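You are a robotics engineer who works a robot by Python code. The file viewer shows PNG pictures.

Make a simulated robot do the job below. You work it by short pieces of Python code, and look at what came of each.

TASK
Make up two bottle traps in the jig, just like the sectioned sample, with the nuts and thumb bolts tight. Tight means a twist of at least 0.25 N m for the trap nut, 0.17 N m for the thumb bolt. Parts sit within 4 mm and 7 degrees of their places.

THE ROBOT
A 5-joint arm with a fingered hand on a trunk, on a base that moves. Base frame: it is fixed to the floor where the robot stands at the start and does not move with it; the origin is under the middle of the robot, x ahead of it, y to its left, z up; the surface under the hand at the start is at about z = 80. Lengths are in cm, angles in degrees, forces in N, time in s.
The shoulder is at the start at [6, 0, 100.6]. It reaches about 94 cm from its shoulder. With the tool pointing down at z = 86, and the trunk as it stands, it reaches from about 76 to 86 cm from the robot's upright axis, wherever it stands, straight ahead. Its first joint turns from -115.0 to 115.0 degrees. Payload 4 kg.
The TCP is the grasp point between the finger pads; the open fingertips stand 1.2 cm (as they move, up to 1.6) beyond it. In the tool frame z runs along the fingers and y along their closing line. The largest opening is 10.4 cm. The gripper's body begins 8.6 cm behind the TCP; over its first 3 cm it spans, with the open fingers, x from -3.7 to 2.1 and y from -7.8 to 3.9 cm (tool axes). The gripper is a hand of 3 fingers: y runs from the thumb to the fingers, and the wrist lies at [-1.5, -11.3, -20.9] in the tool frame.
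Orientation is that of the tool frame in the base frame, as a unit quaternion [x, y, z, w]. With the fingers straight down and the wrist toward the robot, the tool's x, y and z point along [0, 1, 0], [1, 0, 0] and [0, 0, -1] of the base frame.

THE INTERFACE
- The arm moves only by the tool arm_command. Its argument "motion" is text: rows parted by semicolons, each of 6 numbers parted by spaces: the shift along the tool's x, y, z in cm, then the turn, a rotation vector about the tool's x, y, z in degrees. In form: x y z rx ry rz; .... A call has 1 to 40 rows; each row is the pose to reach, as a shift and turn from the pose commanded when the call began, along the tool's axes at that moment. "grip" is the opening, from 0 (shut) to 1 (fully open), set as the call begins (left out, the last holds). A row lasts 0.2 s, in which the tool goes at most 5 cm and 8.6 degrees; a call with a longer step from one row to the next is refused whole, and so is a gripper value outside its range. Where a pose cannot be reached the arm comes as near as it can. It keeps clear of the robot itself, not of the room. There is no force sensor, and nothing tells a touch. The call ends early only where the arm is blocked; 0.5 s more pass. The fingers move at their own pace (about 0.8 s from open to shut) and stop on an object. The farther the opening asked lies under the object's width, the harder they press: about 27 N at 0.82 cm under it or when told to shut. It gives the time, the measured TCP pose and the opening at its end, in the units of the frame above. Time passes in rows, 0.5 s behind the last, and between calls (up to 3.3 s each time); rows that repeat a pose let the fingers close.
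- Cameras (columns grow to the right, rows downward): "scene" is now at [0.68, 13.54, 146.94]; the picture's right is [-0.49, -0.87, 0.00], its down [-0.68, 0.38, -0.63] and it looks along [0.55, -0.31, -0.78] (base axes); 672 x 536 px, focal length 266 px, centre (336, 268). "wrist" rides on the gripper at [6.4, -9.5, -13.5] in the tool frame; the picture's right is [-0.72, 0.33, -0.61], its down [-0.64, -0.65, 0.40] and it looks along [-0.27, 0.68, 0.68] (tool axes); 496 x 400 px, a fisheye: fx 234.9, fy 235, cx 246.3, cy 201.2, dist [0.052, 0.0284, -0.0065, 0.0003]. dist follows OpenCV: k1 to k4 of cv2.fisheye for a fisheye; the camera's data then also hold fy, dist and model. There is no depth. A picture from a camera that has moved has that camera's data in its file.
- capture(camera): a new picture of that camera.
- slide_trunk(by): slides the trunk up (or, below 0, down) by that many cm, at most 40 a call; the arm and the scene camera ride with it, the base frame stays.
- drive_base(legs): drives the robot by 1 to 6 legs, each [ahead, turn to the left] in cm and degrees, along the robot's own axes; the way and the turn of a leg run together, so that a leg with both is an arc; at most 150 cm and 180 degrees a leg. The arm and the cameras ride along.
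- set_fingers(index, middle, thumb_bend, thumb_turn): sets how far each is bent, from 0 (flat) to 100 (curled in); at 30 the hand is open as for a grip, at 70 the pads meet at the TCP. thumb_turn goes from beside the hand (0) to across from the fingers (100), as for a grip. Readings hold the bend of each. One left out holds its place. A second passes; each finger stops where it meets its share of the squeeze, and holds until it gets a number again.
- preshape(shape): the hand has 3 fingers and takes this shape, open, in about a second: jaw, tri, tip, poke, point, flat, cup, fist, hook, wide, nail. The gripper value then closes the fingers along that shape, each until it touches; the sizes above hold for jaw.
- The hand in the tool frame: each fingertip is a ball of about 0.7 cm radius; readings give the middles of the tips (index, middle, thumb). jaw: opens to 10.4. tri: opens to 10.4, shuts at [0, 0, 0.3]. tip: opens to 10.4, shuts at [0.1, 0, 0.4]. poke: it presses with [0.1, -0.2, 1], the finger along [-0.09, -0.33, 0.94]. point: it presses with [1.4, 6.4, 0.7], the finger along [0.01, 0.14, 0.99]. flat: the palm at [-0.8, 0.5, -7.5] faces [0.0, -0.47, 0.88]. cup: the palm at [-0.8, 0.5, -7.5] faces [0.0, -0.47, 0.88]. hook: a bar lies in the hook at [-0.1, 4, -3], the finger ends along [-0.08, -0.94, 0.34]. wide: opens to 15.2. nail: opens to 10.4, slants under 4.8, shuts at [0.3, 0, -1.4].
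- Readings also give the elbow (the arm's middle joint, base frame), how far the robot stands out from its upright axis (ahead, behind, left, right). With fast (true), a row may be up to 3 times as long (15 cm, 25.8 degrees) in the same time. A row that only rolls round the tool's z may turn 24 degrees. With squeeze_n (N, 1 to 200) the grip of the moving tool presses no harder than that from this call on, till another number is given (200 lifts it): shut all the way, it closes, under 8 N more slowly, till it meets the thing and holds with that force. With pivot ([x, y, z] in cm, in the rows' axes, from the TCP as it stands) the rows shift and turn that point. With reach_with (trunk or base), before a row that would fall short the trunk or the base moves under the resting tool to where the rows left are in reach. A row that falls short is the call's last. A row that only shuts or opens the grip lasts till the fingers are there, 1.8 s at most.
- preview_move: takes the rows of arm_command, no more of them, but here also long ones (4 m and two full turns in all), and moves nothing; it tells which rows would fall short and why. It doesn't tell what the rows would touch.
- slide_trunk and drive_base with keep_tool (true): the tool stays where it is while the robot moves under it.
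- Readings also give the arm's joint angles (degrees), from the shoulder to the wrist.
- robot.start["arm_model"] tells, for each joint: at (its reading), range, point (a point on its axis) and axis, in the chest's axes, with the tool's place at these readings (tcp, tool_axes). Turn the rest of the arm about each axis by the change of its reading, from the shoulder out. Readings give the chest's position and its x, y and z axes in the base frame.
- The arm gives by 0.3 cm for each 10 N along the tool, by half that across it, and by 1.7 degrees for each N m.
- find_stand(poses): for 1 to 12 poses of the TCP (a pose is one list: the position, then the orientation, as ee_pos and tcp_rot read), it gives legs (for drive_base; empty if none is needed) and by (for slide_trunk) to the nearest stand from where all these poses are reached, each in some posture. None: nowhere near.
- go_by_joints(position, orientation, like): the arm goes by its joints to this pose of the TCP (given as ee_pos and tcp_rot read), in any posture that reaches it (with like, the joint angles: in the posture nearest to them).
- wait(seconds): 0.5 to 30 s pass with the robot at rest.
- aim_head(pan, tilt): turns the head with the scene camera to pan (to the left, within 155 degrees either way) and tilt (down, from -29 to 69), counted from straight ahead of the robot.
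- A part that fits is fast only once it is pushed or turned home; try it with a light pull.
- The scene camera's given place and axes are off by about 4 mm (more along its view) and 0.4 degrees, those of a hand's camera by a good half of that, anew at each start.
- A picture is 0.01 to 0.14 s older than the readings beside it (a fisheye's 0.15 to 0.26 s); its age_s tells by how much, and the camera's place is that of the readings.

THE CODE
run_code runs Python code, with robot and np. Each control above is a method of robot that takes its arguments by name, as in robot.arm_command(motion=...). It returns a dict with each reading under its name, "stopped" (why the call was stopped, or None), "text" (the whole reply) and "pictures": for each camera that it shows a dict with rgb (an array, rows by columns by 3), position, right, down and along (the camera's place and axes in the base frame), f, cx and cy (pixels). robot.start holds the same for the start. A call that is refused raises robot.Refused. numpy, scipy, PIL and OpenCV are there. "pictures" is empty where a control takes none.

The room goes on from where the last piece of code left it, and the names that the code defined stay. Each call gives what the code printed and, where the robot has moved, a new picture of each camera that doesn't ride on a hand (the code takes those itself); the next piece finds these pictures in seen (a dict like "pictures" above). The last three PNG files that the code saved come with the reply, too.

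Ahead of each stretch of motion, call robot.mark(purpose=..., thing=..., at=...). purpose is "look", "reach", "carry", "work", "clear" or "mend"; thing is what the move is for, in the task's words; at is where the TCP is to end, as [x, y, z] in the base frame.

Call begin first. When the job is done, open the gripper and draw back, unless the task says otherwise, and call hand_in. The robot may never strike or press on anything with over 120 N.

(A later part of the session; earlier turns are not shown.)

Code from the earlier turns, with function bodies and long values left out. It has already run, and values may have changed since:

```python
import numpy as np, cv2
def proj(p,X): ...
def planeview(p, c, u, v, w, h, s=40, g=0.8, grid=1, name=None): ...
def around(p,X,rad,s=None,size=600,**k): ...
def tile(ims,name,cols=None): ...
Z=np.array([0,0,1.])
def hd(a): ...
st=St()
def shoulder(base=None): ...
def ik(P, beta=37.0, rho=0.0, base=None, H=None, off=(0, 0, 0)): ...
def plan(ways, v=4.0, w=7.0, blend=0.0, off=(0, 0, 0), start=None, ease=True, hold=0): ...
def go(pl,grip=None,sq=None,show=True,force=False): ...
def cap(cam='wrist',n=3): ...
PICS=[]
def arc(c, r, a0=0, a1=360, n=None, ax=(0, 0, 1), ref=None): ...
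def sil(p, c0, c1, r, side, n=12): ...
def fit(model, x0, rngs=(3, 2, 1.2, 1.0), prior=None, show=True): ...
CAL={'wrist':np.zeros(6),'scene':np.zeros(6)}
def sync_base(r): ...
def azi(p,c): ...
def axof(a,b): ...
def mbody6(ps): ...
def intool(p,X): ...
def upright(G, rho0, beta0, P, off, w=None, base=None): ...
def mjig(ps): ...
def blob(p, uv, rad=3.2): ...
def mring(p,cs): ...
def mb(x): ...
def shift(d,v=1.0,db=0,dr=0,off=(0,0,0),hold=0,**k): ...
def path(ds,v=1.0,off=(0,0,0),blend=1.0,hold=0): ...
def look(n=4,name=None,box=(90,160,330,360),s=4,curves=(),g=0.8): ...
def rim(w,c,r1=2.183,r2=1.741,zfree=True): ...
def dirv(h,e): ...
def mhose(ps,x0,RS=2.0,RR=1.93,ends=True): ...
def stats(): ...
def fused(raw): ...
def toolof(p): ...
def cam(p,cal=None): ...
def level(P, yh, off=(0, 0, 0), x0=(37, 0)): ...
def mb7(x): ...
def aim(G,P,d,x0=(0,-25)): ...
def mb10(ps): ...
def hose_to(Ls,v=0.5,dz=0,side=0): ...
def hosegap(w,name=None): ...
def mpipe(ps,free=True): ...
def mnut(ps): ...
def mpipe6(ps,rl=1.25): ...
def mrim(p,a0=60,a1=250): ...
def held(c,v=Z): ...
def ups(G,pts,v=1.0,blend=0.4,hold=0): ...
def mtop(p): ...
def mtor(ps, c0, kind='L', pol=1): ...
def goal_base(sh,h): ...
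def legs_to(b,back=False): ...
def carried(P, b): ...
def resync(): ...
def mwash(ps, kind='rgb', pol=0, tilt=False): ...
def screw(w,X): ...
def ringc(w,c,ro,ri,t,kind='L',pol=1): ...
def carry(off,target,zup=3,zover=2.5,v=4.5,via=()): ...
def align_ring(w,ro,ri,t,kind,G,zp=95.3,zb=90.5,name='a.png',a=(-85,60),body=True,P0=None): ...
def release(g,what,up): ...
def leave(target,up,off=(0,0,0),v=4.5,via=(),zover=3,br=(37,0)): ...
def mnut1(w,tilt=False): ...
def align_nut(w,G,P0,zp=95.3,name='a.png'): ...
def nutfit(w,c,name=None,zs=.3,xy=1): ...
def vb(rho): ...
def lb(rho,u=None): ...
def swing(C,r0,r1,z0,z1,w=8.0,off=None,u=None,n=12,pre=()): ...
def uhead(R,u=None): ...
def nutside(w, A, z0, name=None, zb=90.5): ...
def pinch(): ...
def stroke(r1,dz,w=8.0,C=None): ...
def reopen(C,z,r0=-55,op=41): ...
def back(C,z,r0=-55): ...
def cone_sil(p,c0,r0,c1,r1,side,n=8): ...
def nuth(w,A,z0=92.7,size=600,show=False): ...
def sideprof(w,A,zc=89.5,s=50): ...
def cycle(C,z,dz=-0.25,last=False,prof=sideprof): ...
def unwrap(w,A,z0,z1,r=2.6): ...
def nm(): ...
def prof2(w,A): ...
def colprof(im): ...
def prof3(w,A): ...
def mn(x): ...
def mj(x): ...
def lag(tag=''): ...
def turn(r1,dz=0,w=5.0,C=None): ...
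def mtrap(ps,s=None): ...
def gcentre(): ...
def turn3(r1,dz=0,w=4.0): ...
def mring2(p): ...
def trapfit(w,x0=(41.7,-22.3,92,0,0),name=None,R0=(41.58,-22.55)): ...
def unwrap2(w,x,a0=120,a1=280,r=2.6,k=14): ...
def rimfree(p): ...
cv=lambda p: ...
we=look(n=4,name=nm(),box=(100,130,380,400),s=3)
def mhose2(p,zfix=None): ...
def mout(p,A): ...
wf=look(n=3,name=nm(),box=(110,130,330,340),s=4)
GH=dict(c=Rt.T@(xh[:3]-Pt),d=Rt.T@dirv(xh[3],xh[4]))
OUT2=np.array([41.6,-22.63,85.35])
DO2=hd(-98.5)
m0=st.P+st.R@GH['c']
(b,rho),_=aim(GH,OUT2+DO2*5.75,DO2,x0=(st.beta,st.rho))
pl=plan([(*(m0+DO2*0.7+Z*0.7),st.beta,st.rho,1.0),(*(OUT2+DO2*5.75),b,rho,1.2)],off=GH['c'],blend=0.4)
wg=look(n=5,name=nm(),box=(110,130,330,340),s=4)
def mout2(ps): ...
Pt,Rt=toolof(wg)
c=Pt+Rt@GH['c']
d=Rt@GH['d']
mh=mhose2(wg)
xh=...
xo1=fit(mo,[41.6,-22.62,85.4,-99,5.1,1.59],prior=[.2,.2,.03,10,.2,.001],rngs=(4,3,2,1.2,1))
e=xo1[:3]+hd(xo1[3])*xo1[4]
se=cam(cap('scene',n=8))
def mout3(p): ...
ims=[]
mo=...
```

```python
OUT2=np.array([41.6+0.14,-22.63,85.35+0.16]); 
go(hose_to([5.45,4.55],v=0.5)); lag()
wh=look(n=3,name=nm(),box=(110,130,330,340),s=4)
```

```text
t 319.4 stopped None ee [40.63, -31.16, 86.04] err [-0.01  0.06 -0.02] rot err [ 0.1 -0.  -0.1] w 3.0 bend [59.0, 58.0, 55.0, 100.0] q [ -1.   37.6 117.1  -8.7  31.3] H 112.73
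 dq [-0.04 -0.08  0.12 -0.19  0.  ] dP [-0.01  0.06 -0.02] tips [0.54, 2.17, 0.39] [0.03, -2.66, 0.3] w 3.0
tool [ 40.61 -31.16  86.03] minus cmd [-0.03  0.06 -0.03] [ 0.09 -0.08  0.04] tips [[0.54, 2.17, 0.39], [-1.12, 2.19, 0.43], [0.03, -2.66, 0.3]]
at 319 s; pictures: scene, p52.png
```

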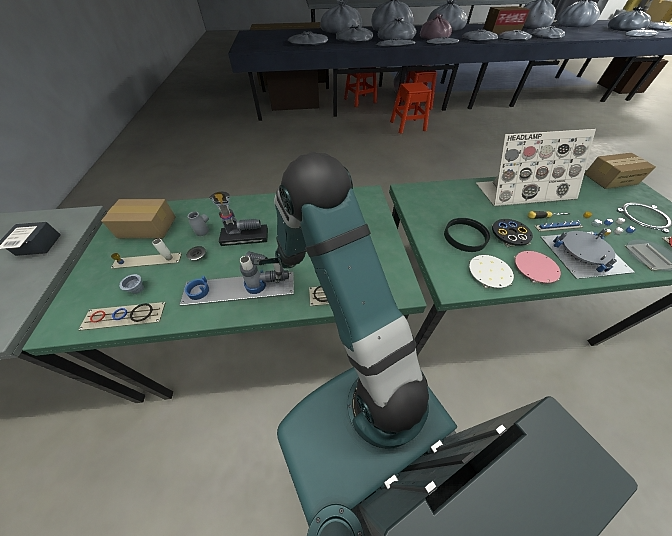

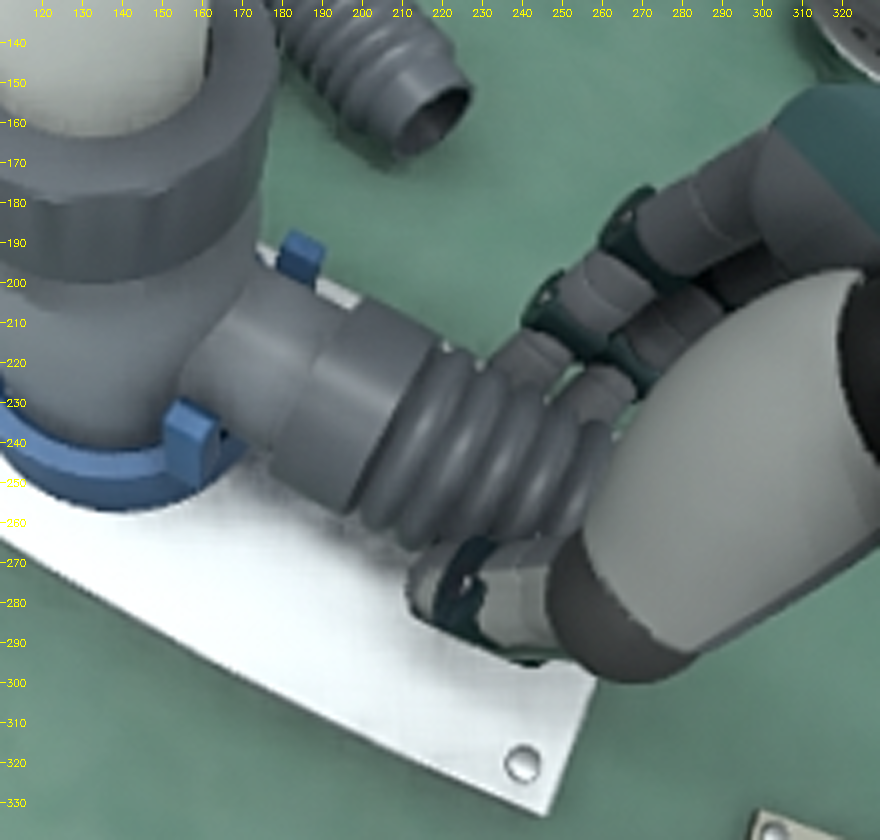

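```python
def hosegap2(w,name=None,A=None,D=None):
    A=OUT2 if A is None else A; D=DO2 if D is None else D
    h0=np.degrees(np.arctan2(D[1],D[0]))
    xt=fit(mtrap([w]),[A[0],A[1],91.96,0,0],prior=[.5,.5,.02,3,3],rngs=(5,3,2,1.2,1),show=False); v=axof(xt[3],xt[4])[:,2]; a=xt[:3]-v*6.56
    Pt,Rt=toolof(w); c=Pt+Rt@GH['c']; d=Rt@GH['d']
    mh=mhose2(w); xh=fit(mh,[*c,np.degrees(np.arctan2(d[1],d[0])),np.degrees(np.arcsin(d[2])),1.8],prior=[1,1,.05,10,1,.03],rngs=(4,3,2,1.2,1),show=False)
    e=xh[:3]-a; print('trap top',xt[:3].round(2),'axis',v.round(3),'mouth from axis %.2f side %.2f dz %.2f'%(e@D,e@np.cross(Z,D),e[2]),'hose in tool',intool(w,xh[:3]),'head',xh[3:5].round(1))
    if name: around(w,a+D*2+Z*2,7,size=900,name=name,curves=[k[1][0] for k in mh(xh)+mtrap([w])(xt)],g=0.7)
hosegap2(wh)
go(hose_to([3.35],v=0.4)); lag()
wi=look(n=3); hosegap2(wi,nm())
```

```text
trap top [ 41.65 -22.5   91.98] axis [ 0.    -0.004  1.   ] mouth from axis 4.71 side 0.12 dz 0.03 hose in tool [ 3.682 -0.142  1.755] head [-99.6   1.2]
t 320.9 stopped None ee [40.79, -30.01, 86.06] err [-0.04  0.03  0.  ] rot err [ 0.1 -0.2  0. ] w 2.95 bend [59.0, 58.0, 58.0, 100.0] q [ -2.2  38.2 115.   -5.7  32.7] H 112.73
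 dq [-0.14 -0.1   0.21 -0.36  0.08] dP [-0.04  0.03  0.  ] tips [0.54, 2.17, 0.39] [-0.09, -2.59, 0.27] w 2.95
tool [ 40.77 -29.96  86.08] minus cmd [-0.07  0.08  0.02] [ 0.1  -0.21  0.04] tips [[0.54, 2.17, 0.39], [-1.11, 2.34, 0.39], [-0.09, -2.59, 0.27]]
trap top [ 41.6  -22.35  92.03] axis [0.    0.006 1.   ] mouth from axis 3.62 side 0.14 dz -0.06 hose in tool [ 3.606 -0.124  1.835] head [-98.9   0.7]
at 321 s; pictures: scene, p53.png
```

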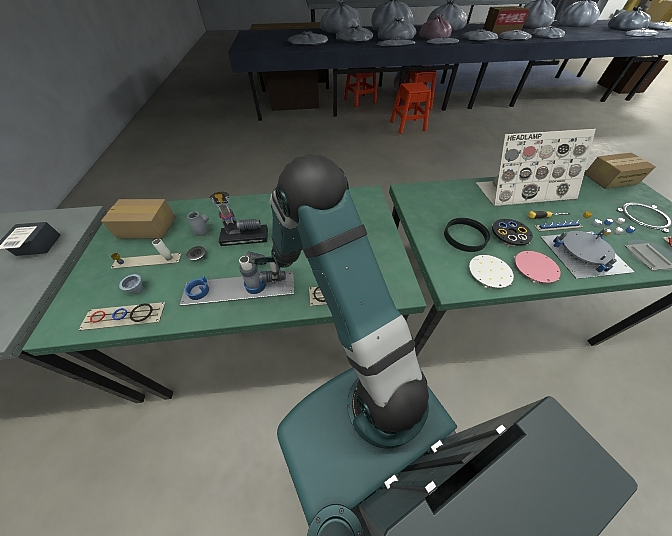

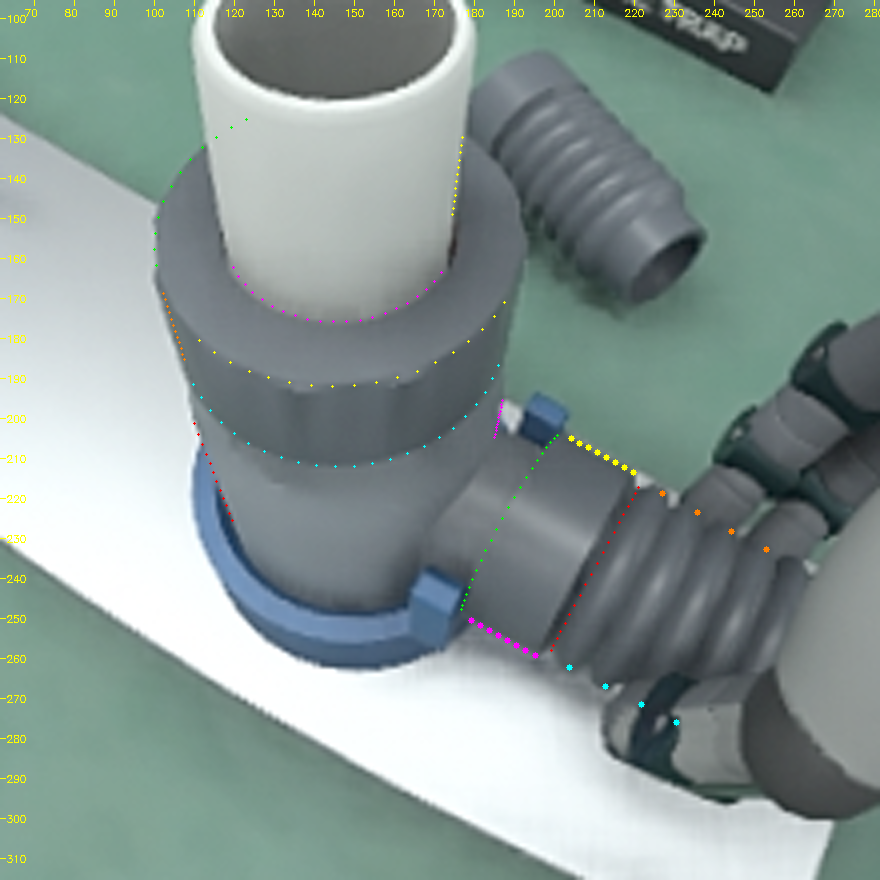

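```python
go(hose_to([3.18],v=0.3),show=False); lag('press')
wi2=look(n=2); hosegap2(wi2)
go(hose_to([3.95],v=0.35),show=False); lag('pull')
wj=look(n=3); hosegap2(wj,nm())
```

```text
press dq [-0.08 -0.    0.2  -0.15  0.1 ] dP [-0.07 -0.09 -0.  ] tips [0.53, 2.23, 0.5] [-0.22, -2.63, 0.21] w 2.95
tool [ 40.74 -29.88  86.  ] minus cmd [-0.12 -0.01 -0.05] [ 0.1   0.04 -0.06] tips [[0.53, 2.23, 0.5], [-1.11, 2.34, 0.39], [-0.22, -2.63, 0.21]]
trap top [ 41.6  -22.36  91.94] axis [0.009 0.011 1.   ] mouth from axis 3.50 side 0.09 dz 0.07 hose in tool [ 3.636 -0.208  1.734] head [-98.2  -1. ]
pull dq [-0.29  0.21 -0.2   0.01  0.24] dP [-0.05  0.4  -0.14] tips [0.59, 2.22, 0.4] [0.02, -2.63, 0.35] w 2.92
tool [ 40.72 -30.23  85.94] minus cmd [-0.01  0.4  -0.11] [-0.    0.13  0.18] tips [[0.59, 2.22, 0.4], [-1.11, 2.34, 0.39], [0.02, -2.63, 0.35]]
trap top [ 41.58 -22.66  92.03] axis [-0.002 -0.003  1.   ] mouth from axis 3.55 side 0.08 dz -0.01 hose in tool [ 3.759 -0.175  1.684] head [-99.3   0.1]
at 323 s; pictures: scene, p54.png
```

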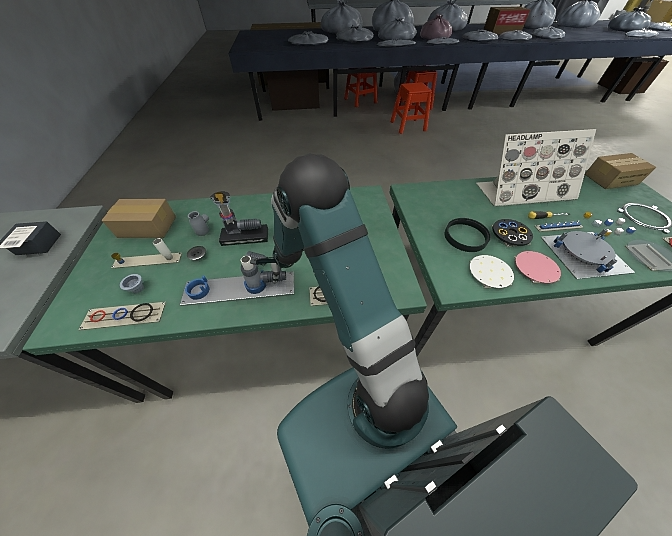

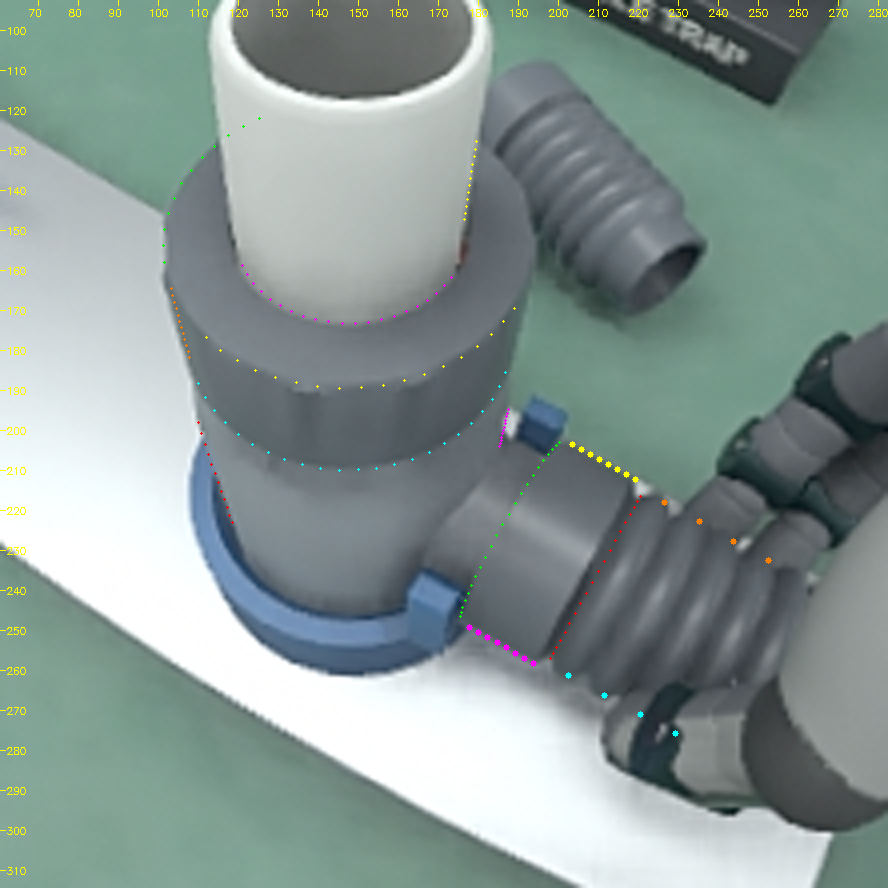

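```python
robot.mark(purpose='clear',thing='hose (right trap)',at=[40.5,-32,94])
go(hose_to([3.62],v=0.5),show=False)
go(shift((0,0,0)),grip=0.8,show=False)
wk=look(n=2); hosegap2(wk)
gb=np.r_[st.base[:2]+20*hd(st.base[2])[:2],st.base[2]]
CUP2=np.array([85.0,-59.0,84.3])
print(gb,shoulder(gb),np.linalg.norm(CUP2[:2]-shoulder(gb)[:2]),np.linalg.norm(np.array([41.62,-22.55])-shoulder(gb)[:2]))
for P in ([85,-59,83.2],[85,-59,92],[41.62,-22.55,97.3],[41.62,-22.55,103]):
    k=ik(P,base=gb); print(P,k['ok'],k['q'].round(1))
print('leg dist',np.linalg.norm(gb[:2]-[24,-73.5]))
```

```text
tool [ 40.71 -30.25  86.  ] minus cmd [-0.08  0.05 -0.05] [ 0.11 -0.28 -0.02] tips [[0.59, 4.88, 0.46], [-1.12, 4.93, 0.34], [0.04, -5.01, 0.26]]
trap top [ 41.43 -22.62  91.96] axis [-0.001 -0.006  1.   ] mouth from axis 3.57 side 0.06 dz 0.06 hose in tool [ 3.759 -0.351  1.776] head [-98.   -0.1]
[  3.372 -44.777  14.17 ] [  9.189 -43.309] 77.41786944583338 38.50573027597233
[85, -59, 83.2] True [27.  73.4 47.  22.6  0. ]
[85, -59, 92] True [27.  64.3 50.  28.7  0. ]
[41.62, -22.55, 97.3] True [-16.2   2.8 145.6  -5.4   0. ]
[41.62, -22.55, 103] True [-16.2  -6.5 142.7   6.9   0. ]
leg dist 35.36269623683521
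at 326 s; pictures: scene
```

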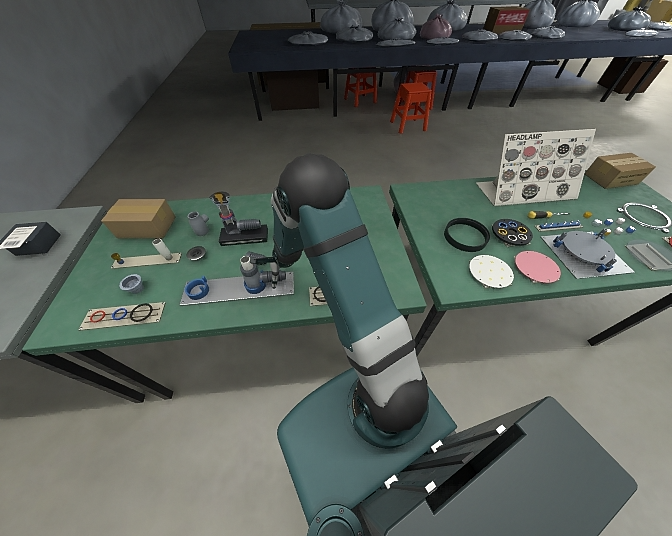

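```python
h=st.base[2]; Ld=20.0; da=6.0
ch=2*(Ld/np.radians(da))*np.sin(np.radians(da/2))
gb=np.r_[st.base[:2]+ch*hd(h+da/2)[:2],h+da]
T=carried([84.0,-58.8,92.0],gb); print(T, ik(T)['ok'])
robot.mark(purpose='reach',thing='cup (right trap)',at=[84.0,-58.8,92.0])
c=st.P
pl=plan([(c[0],c[1]-1.5,c[2]+6,st.beta,st.rho,3),(c[0]+6,c[1]-9,95,37,10,4.5),(*T,37,0,4.5)],blend=3)
go(pl,grip=0.9)
r=robot.drive_base(legs=[[Ld,da]]); sync_base(r); resync()
print(r['stopped'])
wl=look(n=5,name=nm(),box=(120,150,340,370),s=4)
```

```text
[ 62.886 -73.077  92.   ] True
t 329.6 stopped None ee [62.79, -73.16, 92.06] err [-0.1  -0.08  0.06] rot err [ 0.   0.2 -0.1] w 9.49 bend [33.0, 34.0, 33.0, 98.0] q [34.1 63.7 51.  28.4  0. ] H 112.77
base [  2.657 -43.919  20.223] shoulder [  8.287 -41.845]
t 331.2 stopped None ee [83.6, -59.0, 92.2] err [ 0.01 -0.13  0.2 ] rot err [ 0.   0.  -0.1] w 9.49 bend [33.0, 34.0, 33.0, 98.0] q [34.2 63.6 51.1 28.3 -0.1] H 112.64
resync [ 0.1  -0.07  0.02] [-0.06 -0.01 -0.06] 0.11
None
tool [ 83.59 -58.99  92.1 ] minus cmd [-0.11 -0.04  0.09] [0.01 0.03 0.01] tips [[0.65, 5.44, 0.46], [-1.09, 5.34, 0.37], [-0.07, -5.47, 0.25]]
at 331 s; pictures: scene, p55.png
```

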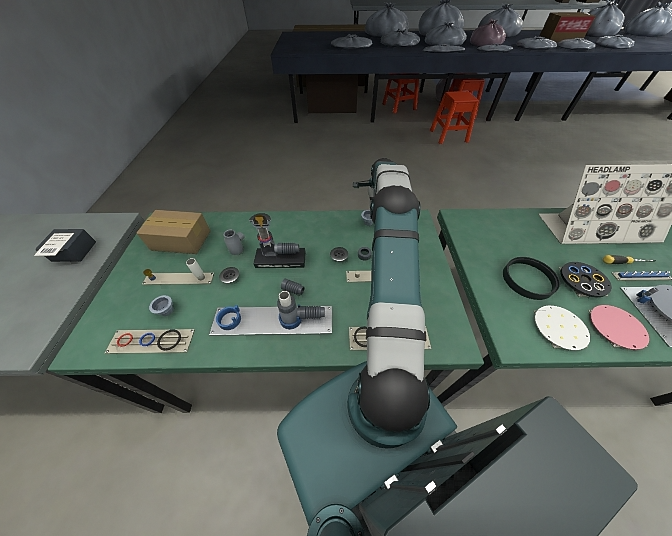

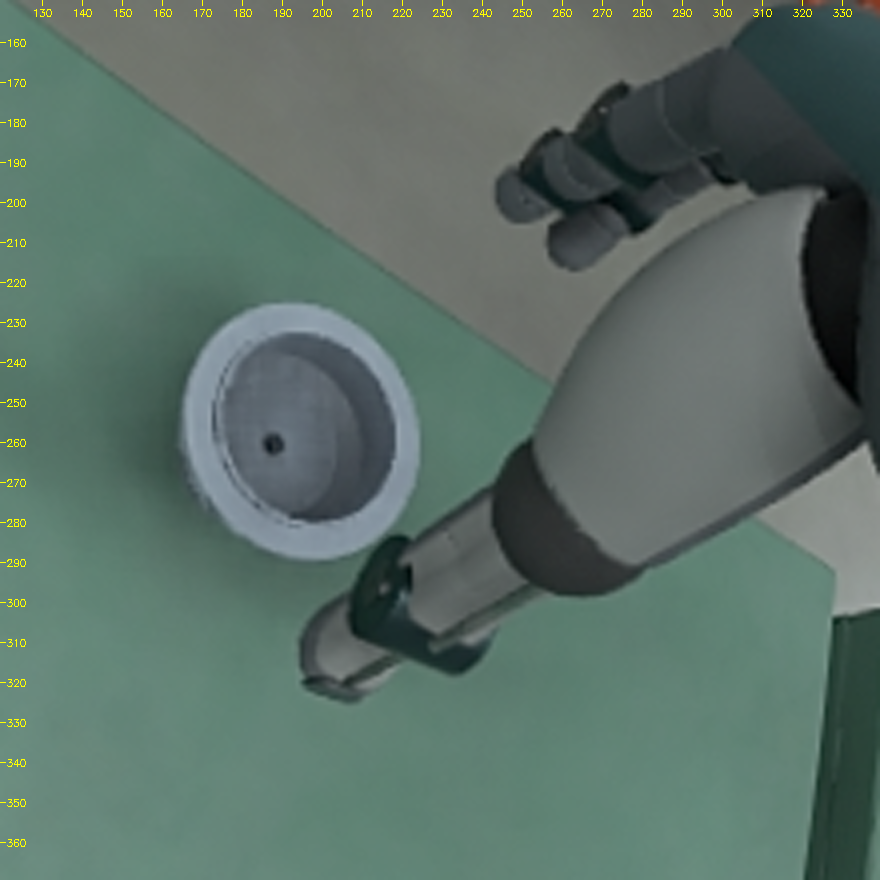

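```python
def mcup(ps):
    def m(x):
        c=np.array(x[:3]); o=[]
        for p in ps:
            az=azi(p,c)
            o+=[(p,arc(c,x[3],az-100,az+100),'rgb',0),(p,arc(c,x[4],az-70,az+70),'L',1)]
        return o
    return m
mc=mcup([wl]); xc=fit(mc,[85,-59,84.3,3.4,2.6],prior=[1,1,.01,.3,.3],rngs=(6,4,2,1.2,1))
s1=cam(cap('scene',n=10))
a=around(wl,xc[:3],5,size=600,curves=[k[1][0] for k in mc(xc)],g=0.7)
b=around(s1,[52.1,19.1,82.5],6,size=600,g=0.7)
c=around(s1,[68.2,-16.2,98],7,size=600,g=0.7)
tile([a,b,c],nm(),cols=3)
print(type(PICS),len(PICS), list(PICS.keys()) if isinstance(PICS,dict) else '')
```

```text
fit [ 84.728 -59.138  84.3     3.449   2.65 ] sd [0.008 0.008 0.005 0.006 0.01 ] n 61 med 0.1 per curve [(33, 33), (23, 23)]
<class 'list'> 131
at 331 s; pictures: p56.png
```

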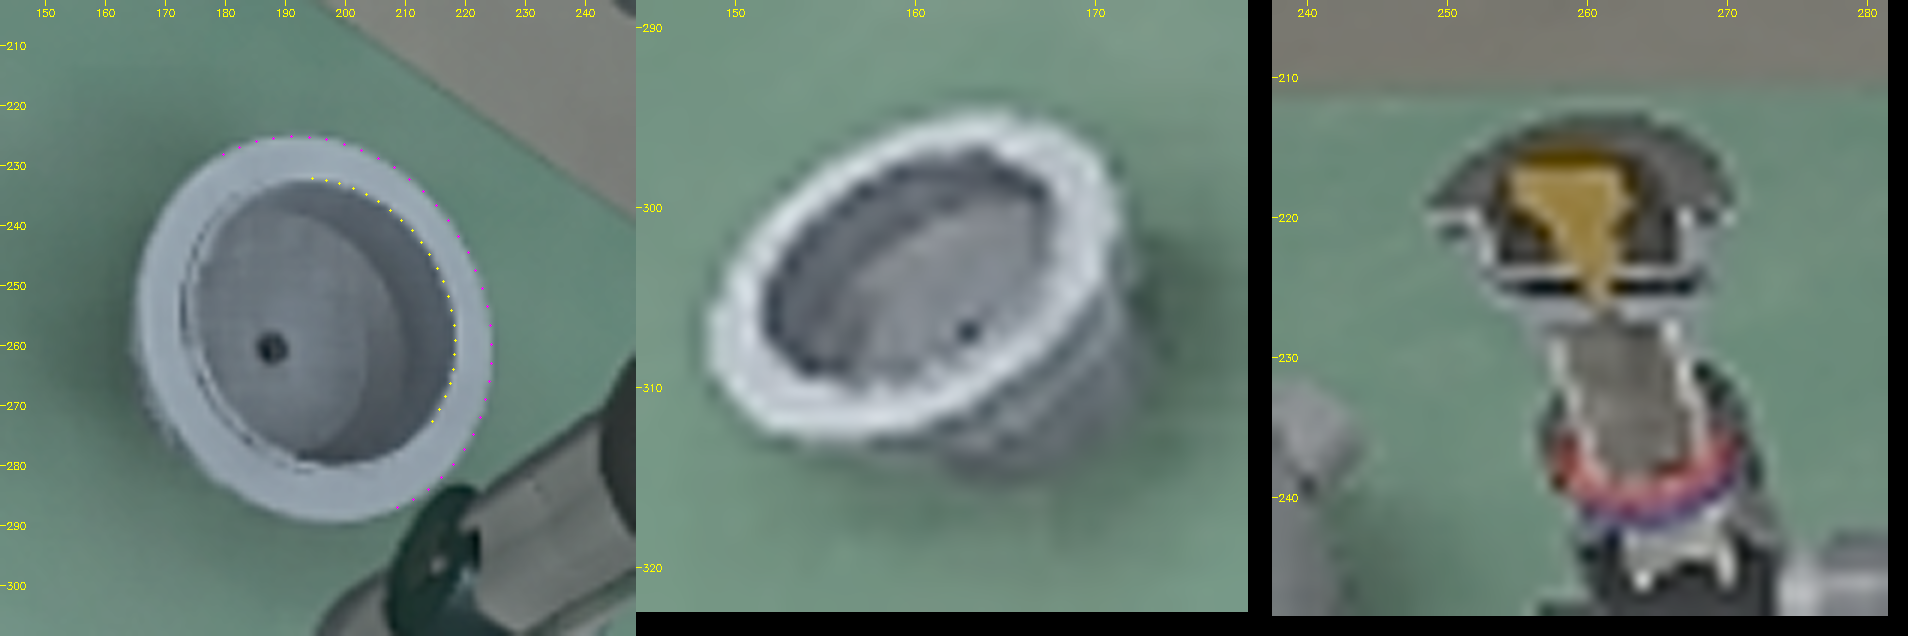

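```python
print(type(PICS[0]), PICS[0].keys() if isinstance(PICS[0],dict) else '')
def best(X,maxel=45,n=4,minel=-10):
    o=[]
    for i,P in enumerate(PICS):
        try: p=cam(P)
        except Exception as e: continue
        d=np.array(X)-p['position']; D=np.linalg.norm(d); el=np.degrees(np.arcsin(-d[2]/D))
        if d@p['along']<0.3*D: continue
        uv=proj(p,X)[0]; H,W=p['rgb'].shape[:2]
        if 15<uv[0]<W-15 and 15<uv[1]<H-15 and minel<el<maxel:
            if W==496 and uv[0]>235 and uv[1]>145 and uv[0]-uv[1]>-70: continue
            o.append((D,el,i))
    o.sort(); res=[]
    for q in o:
        if all(abs(q[0]-k[0])>0.5 or abs(q[1]-k[1])>3 for k in res): res.append(q)
    return res[:n]
def side(i,X,wd=10,hg=10,s=45):
    p=cam(PICS[i]); d=np.array(X)-p['position']; d[2]=0; d/=np.linalg.norm(d); u=np.cross(d,Z)
    return planeview(p,X,u,Z,wd,hg,s=s,g=0.7)
ims=[]
for X in ([52.1,19.1,82.3],[84.8,-59.1,82.3],[68.2,-16.2,98.5]):
    bs=best(X,n=3); print(X,np.round(bs,1))
    ims+=[side(b[2],X) for b in bs]
tile(ims,nm(),cols=3)
```

```text
<class 'dict'> dict_keys(['position', 'right', 'down', 'along', 'f', 'cx', 'cy', 'fy', 'dist', 'model', 'age_s', 'rgb', 'r', 'cmd', 'base'])
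[52.1, 19.1, 82.3] [[ 50.5  28.1 117. ]
 [ 51.1  27.4  43. ]
 [ 51.8  28.5  48. ]]
[84.8, -59.1, 82.3] [[32.6 37.7  6. ]
 [36.  44.   5. ]
 [43.8 28.  22. ]]
[68.2, -16.2, 98.5] [[24.  -5.  13. ]
 [24.   8.6 11. ]
 [34.  16.9 26. ]]
at 331 s; pictures: p57.png
```

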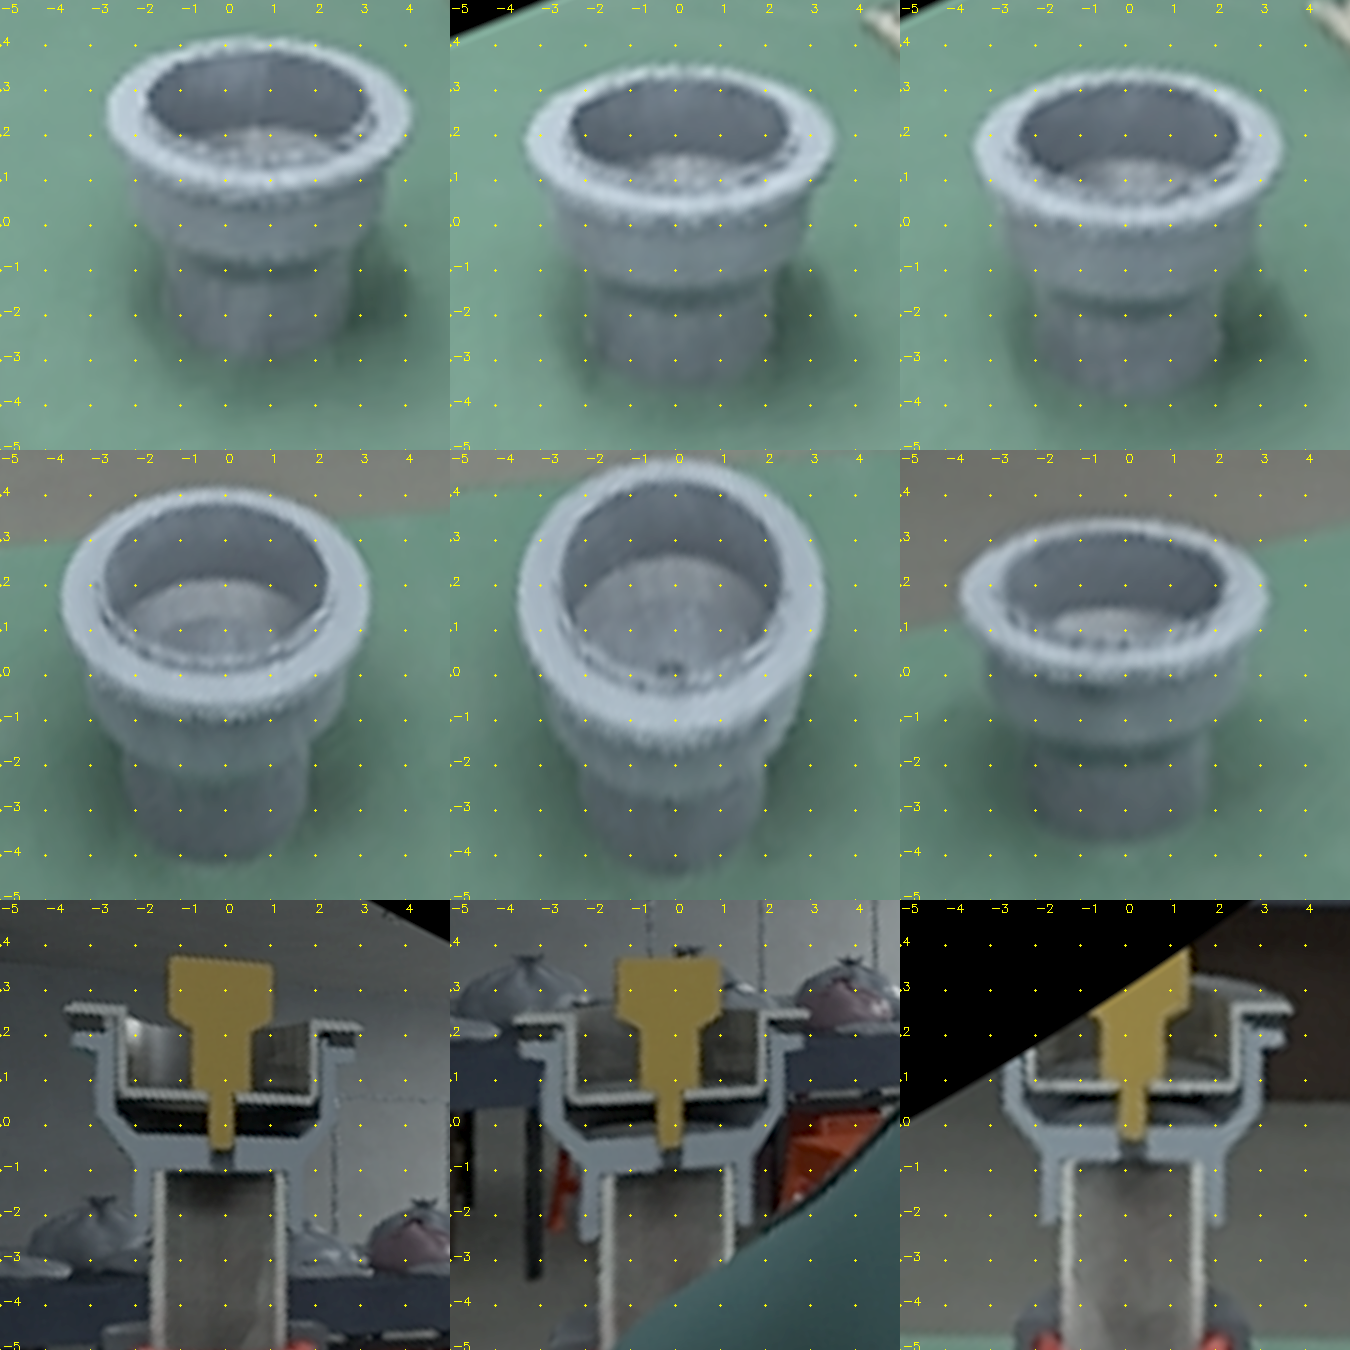

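```python
OFFC=np.array([-0.2,-0.15,0.42])
robot.mark(purpose='reach',thing='cup (right trap)',at=[84.8,-59.0,84.5])
print(ik([84.73,-59.14,84.1],off=OFFC)['ok'],ik([84.73,-59.14,84.1],off=OFFC)['q'])
go(plan([(84.73,-59.14,86.6,37,0)],off=OFFC,v=2.5),grip=0.88)
wm=look(n=5)
mc=mcup([wl,wm]); xc=fit(mc,[84.73,-59.14,84.25,3.45,2.65],prior=[1,1,.3,.3,.3],rngs=(4,2,1.2,1))
for zz in (84.15,84.25,84.35):
    mc1=mcup([wm]); x1=fit(mc1,[84.73,-59.14,zz,3.45,2.65],prior=[1,1,.001,.3,.3],rngs=(4,2,1.2,1))
ps=[cam(PICS[i]) for i in (5,6,22)]+[wl,wm]
mc=mcup(ps); xa=fit(mc,[84.8,-59.1,84.25,3.45,2.65],prior=[1,1,.3,.3,.3],rngs=(4,2,1.2,1))
around(wm,x1[:3],6,size=800,name=nm(),curves=[k[1][0] for k in mc1(x1)],g=0.7)
```

```text
True [33.926 74.947 41.434 26.619  0.   ]
t 332.5 stopped None ee [84.97, -59.0, 86.91] err [ 0.05 -0.02 -0.11] rot err [ 0.1  0.1 -0.1] w 9.03 bend [35.0, 35.0, 35.0, 98.0] q [34.  71.9 43.3 27.8  0.1] H 112.59
tool [ 84.94 -58.99  86.96] minus cmd [ 0.01 -0.01 -0.06] [ 0.09  0.04 -0.09] tips [[0.65, 5.3, 0.47], [-1.11, 5.26, 0.41], [0.02, -5.29, 0.35]]
fit [ 84.956 -59.351  83.736   3.552   2.728] sd [0.08  0.079 0.184 0.03  0.028] n 80 med 0.18 per curve [(33, 33), (23, 23), (12, 33), (7, 23)]
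fit [ 84.989 -58.929  84.15    3.379   2.629] sd [0.021 0.011 0.001 0.018 0.019] n 47 med 0.13 per curve [(22, 33), (20, 23)]
fit [ 84.942 -58.876  84.25    3.358   2.614] sd [0.022 0.012 0.001 0.019 0.019] n 47 med 0.13 per curve [(22, 33), (20, 23)]
fit [ 84.893 -58.824  84.35    3.339   2.599] sd [0.022 0.012 0.001 0.019 0.019] n 47 med 0.13 per curve [(22, 33), (20, 23)]
fit [ 84.689 -58.947  84.331   3.56    2.802] sd [0.029 0.022 0.028 0.021 0.026] n 216 med 0.31 per curve [(28, 33), (18, 23), (28, 33), (19, 23), (26, 33), (21, 23), (26, 33), (17, 23), (16, 33), (12, 23)]
at 333 s; pictures: scene, p58.png
```

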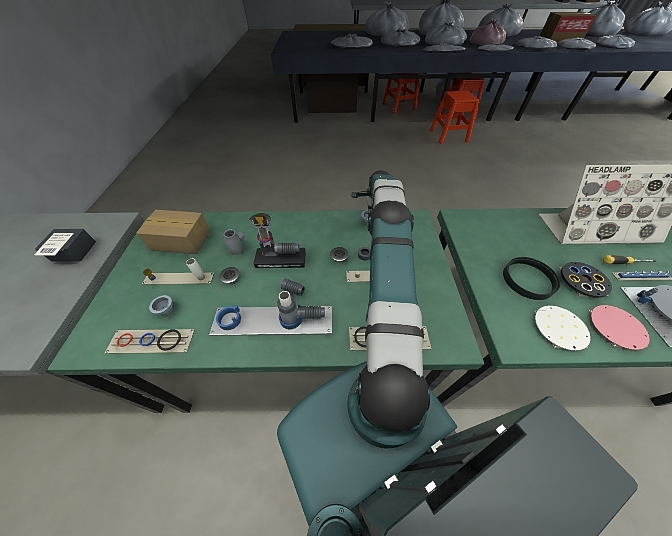

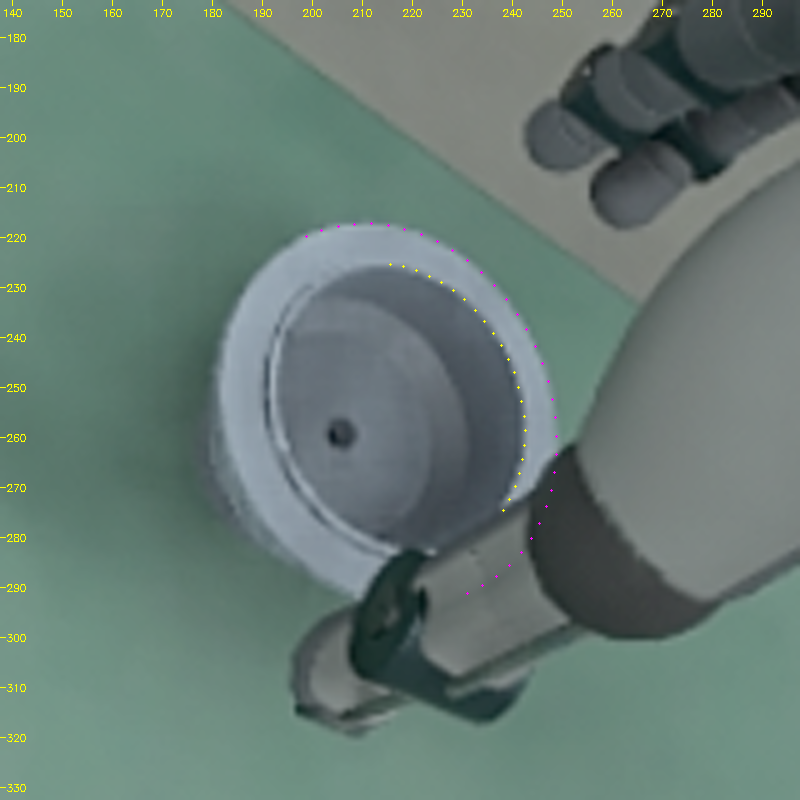

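```python
def mcup(ps,tilt=False,hole=True):
    # x: flange-top centre, flange r, lip inner r, lip height, floor depth
    def m(x):
        c=np.array(x[:3]); o=[]; v=axof(x[7],x[8])[:,2] if tilt else Z
        for p in ps:
            az=azi(p,c)
            o+=[(p,arc(c,x[3],az-100,az+100,ax=v),'rgb',0),(p,arc(c,x[3],az+105,az+255,ax=v),'L',-1),(p,arc(c+v*x[5],x[4],az-100,az+100,ax=v),'L',1)]
            if hole: o+=[(p,arc(c-v*x[6],0.27,ax=v,n=12),'L',1)]
        return o
    return m
for ps in ([wl],[wm],[wl,wm]):
    mc=mcup(ps); xc=fit(mc,[84.85,-59.0,84.25,3.4,2.55,0.1,2.1],prior=[1,1,.001 if len(ps)==1 else .3,.2,.2,.15,.3],rngs=(3,2,1.2,1))
tile([around(p,xc[:3],4.5,size=800,curves=[k[1][0] for k in mc(xc) if k[0] is p],g=0.9) for p in ps],nm(),cols=2)
```

```text
fit [ 84.737 -59.144  84.25    3.468   2.549   0.215   2.171] sd [0.004 0.004 0.001 0.003 0.008 0.019 0.033] n 110 med 0.1 per curve [(33, 33), (25, 25), (33, 33), (12, 12)]
fit [ 84.942 -58.865  84.25    3.357   2.482   0.196   2.142] sd [0.005 0.005 0.001 0.004 0.014 0.023 0.026] n 85 med 0.12 per curve [(22, 33), (19, 25), (25, 33), (12, 12)]
fit [ 85.246 -59.643  83.021   3.666   2.697   0.212   2.436] sd [0.052 0.052 0.125 0.021 0.017 0.03  0.037] n 143 med 0.18 per curve [(33, 33), (25, 25), (33, 33), (12, 12), (11, 33), (7, 25), (10, 33), (5, 12)]
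at 333 s; pictures: p59.png
```

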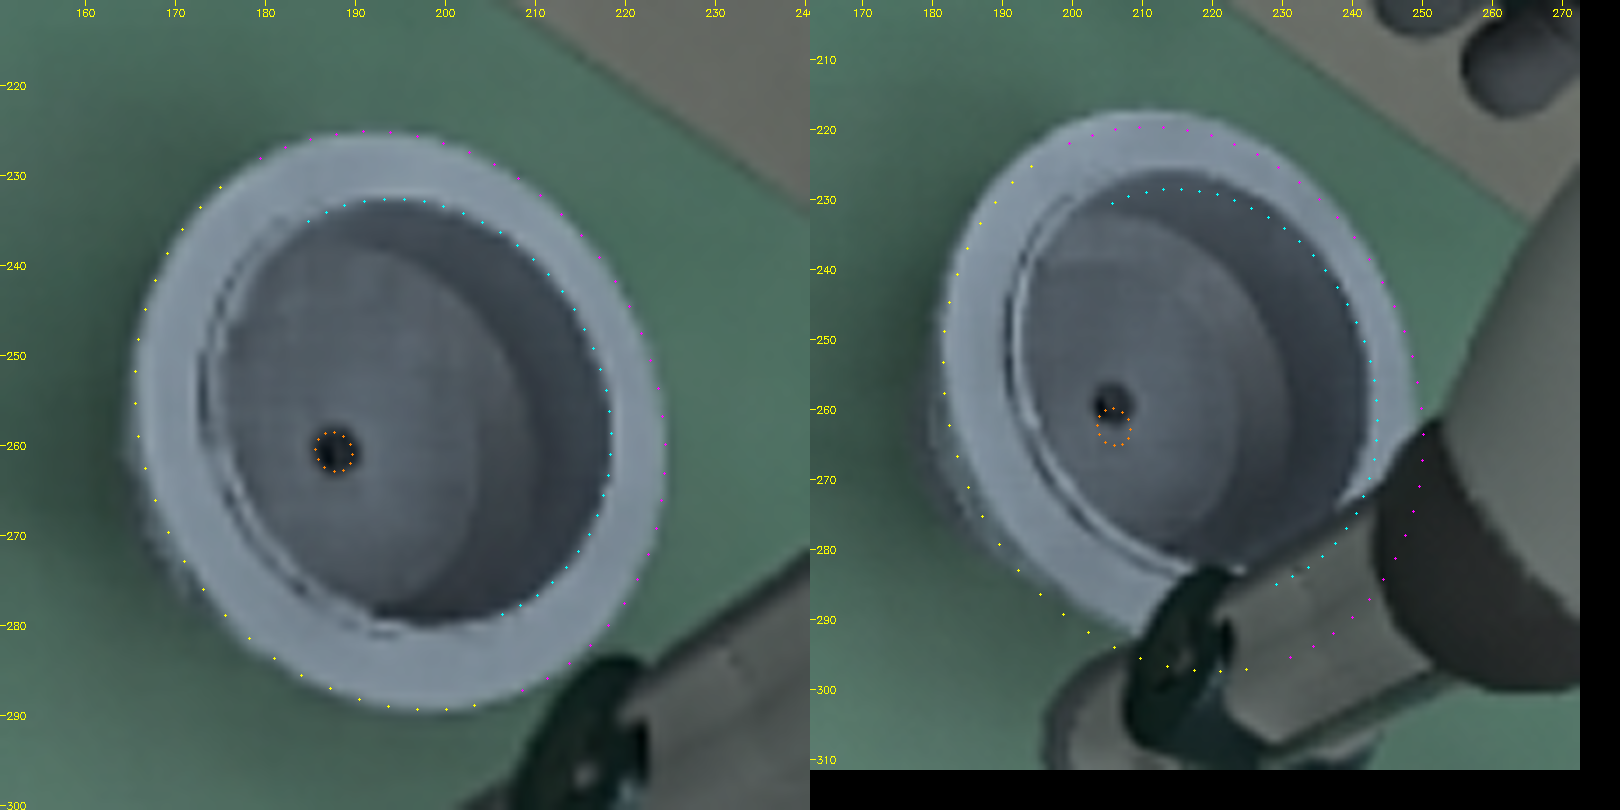

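```python
wm2=look(n=5)
mc=mcup([wm2]); xc=fit(mc,[84.85,-59.0,84.25,3.4,2.55,0.2,2.1],prior=[1,1,.001,.2,.2,.15,.3],rngs=(3,2,1.2,1))
print(np.abs(wm2['rgb'].astype(float)-wm['rgb'].astype(float)).mean())
for w_ in (wl,wm,wm2): print(w_['position'],w_['raw']['position'],w_['raw']['age_s'],w_['raw']['r']['t'] if 't' in w_['raw']['r'] else '',w_['raw']['base'])
print(CAL)
for i in (5,6,22):
    p=cam(PICS[i]); mc=mcup([p],hole=False); fit(mc,[84.85,-59.0,84.25,3.4,2.52,0.2,2.1],prior=[1,1,.001,.2,.2,.01,.3],rngs=(3,2,1.2,1))
```

```text
tool [ 84.94 -58.99  86.96] minus cmd [ 0.01 -0.01 -0.06] [ 0.09  0.04 -0.09] tips [[0.65, 5.3, 0.47], [-1.11, 5.26, 0.41], [0.02, -5.29, 0.35]]
fit [ 84.943 -58.865  84.25    3.357   2.48    0.194   2.143] sd [0.004 0.005 0.001 0.004 0.014 0.022 0.025] n 85 med 0.11 per curve [(22, 33), (19, 25), (25, 33), (12, 12)]
4.343198924731182
[ 75.748 -50.226 106.141] [ 75.96 -50.35 105.65] 0.225 331.2 [  2.657 -43.919  20.223]
[ 77.084 -50.279 101.023] [ 77.33 -50.39 100.6 ] 0.208 332.5 [  2.657 -43.919  20.223]
[ 77.084 -50.279 101.023] [ 77.33 -50.39 100.6 ] 0.208 332.5 [  2.657 -43.919  20.223]
{'wrist': array([ 0.13 , -0.13 , -0.504, -0.336, -0.057,  0.153,  0.249]), 'scene': array([ 0.315, -0.136, -0.347, -0.125, -0.253,  0.012, -0.338])}
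fit [ 85.036 -59.084  84.25    3.409   2.495   0.203   2.1  ] sd [0.006 0.004 0.    0.004 0.006 0.005 0.142] n 97 med 0.1 per curve [(33, 33), (24, 25), (33, 33)]
fit [ 85.008 -58.945  84.25    3.412   2.506   0.205   2.1  ] sd [0.006 0.004 0.    0.004 0.007 0.005 0.149] n 98 med 0.1 per curve [(33, 33), (25, 25), (33, 33)]
fit [ 84.896 -58.884  84.25    3.397   2.472   0.19    2.1  ] sd [0.011 0.009 0.001 0.007 0.013 0.011 0.173] n 97 med 0.12 per curve [(33, 33), (24, 25), (33, 33)]
at 333 s; pictures: none, as the robot has not moved
```

```python
go(plan([(85.0,-58.95,84.1,37,0)],off=OFFC,v=1.5),grip=0.78)
wn=look(n=5)
def cupfit(w,c,tilt=True,name=None,pz=.3,show=True):
    mc=mcup([w],tilt=True); xc=fit(mc,[*c,3.39,2.49,0.2,2.14,0,0],prior=[1,1,pz,.001,.02,.02,.05,3 if tilt else .01,3 if tilt else .01],rngs=(3,2,1.2,1),show=show)
    if name: around(w,xc[:3],6,size=800,name=name,curves=[k[1][0] for k in mc(xc)],g=0.8)
    print('cup',xc[:3].round(2),'in tool',intool(w,xc[:3]),'tilt',xc[7:].round(1))
    return xc[:3],axof(xc[7],xc[8])[:,2]
cupfit(wn,[85,-58.95,84.15],tilt=False,name=nm())
```

```text
t 333.9 stopped None ee [85.17, -58.71, 84.41] err [-0.02  0.08 -0.11] rot err [ 0.2 -0.1 -0.3] w 8.24 bend [39.0, 38.0, 38.0, 99.0] q [33.8 75.5 40.4 27.2  0.2] H 112.59
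tool [ 85.18 -58.78  84.45] minus cmd [-0.01  0.01 -0.07] [ 0.18  0.06 -0.21] tips [[0.65, 4.79, 0.45], [-1.1, 4.81, 0.4], [-0.03, -4.79, 0.32]]
fit [ 84.898 -58.91   84.361   3.39    2.503   0.206   2.153   0.      0.   ] sd [0.016 0.01  0.024 0.001 0.009 0.01  0.015 0.006 0.006] n 67 med 0.11 per curve [(15, 33), (16, 25), (15, 33), (12, 12)]
cup [ 84.9  -58.91  84.36] in tool [-0.196 -0.246  0.083] tilt [0. 0.]
at 334 s; pictures: scene, p60.png
```

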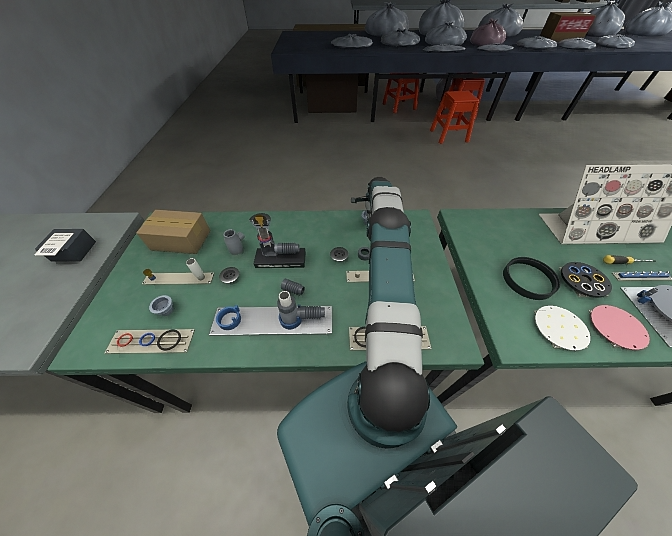

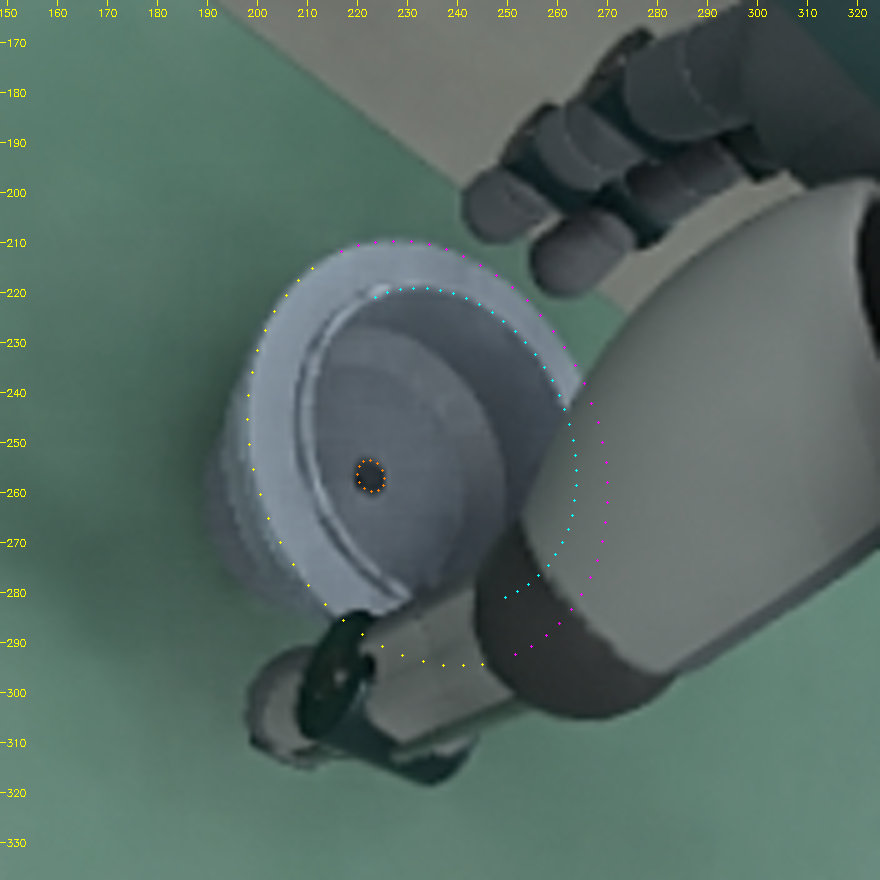

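```python
go(shift((-0.04,0.02,0.17),v=0.5),show=False)
go(shift((0,0,0),hold=1),grip=0,sq=15); print(st.r['fingertips'])
wo=look(n=4); cc,cv_=cupfit(wo,[84.9,-58.91,84.3],name=nm())
```

```text
t 336.0 stopped None ee [85.04, -58.61, 84.72] err [-0.11  0.16  0.03] rot err [ 0.2 -0.  -0.1] w 5.99 bend [48.0, 47.0, 46.0, 99.0] q [33.8 74.9 41.2 27.   0.2] H 112.59
[[0.61, 3.67, 0.31], [-1.14, 3.69, 0.39], [0.11, -3.91, 0.32]]
tool [ 85.08 -58.73  84.69] minus cmd [-0.07  0.04  0.  ] [ 0.14  0.01 -0.17] tips [[0.61, 3.67, 0.31], [-1.14, 3.69, 0.39], [0.11, -3.91, 0.32]]
fit [ 84.93  -58.899  84.332   3.39    2.505   0.206   2.141  -0.179   0.517] sd [0.033 0.023 0.053 0.001 0.008 0.01  0.02  0.282 0.233] n 65 med 0.11 per curve [(14, 33), (15, 25), (16, 33), (11, 12)]
cup [ 84.93 -58.9   84.33] in tool [-0.199 -0.105  0.358] tilt [-0.2  0.5]
at 336 s; pictures: scene, p61.png
```

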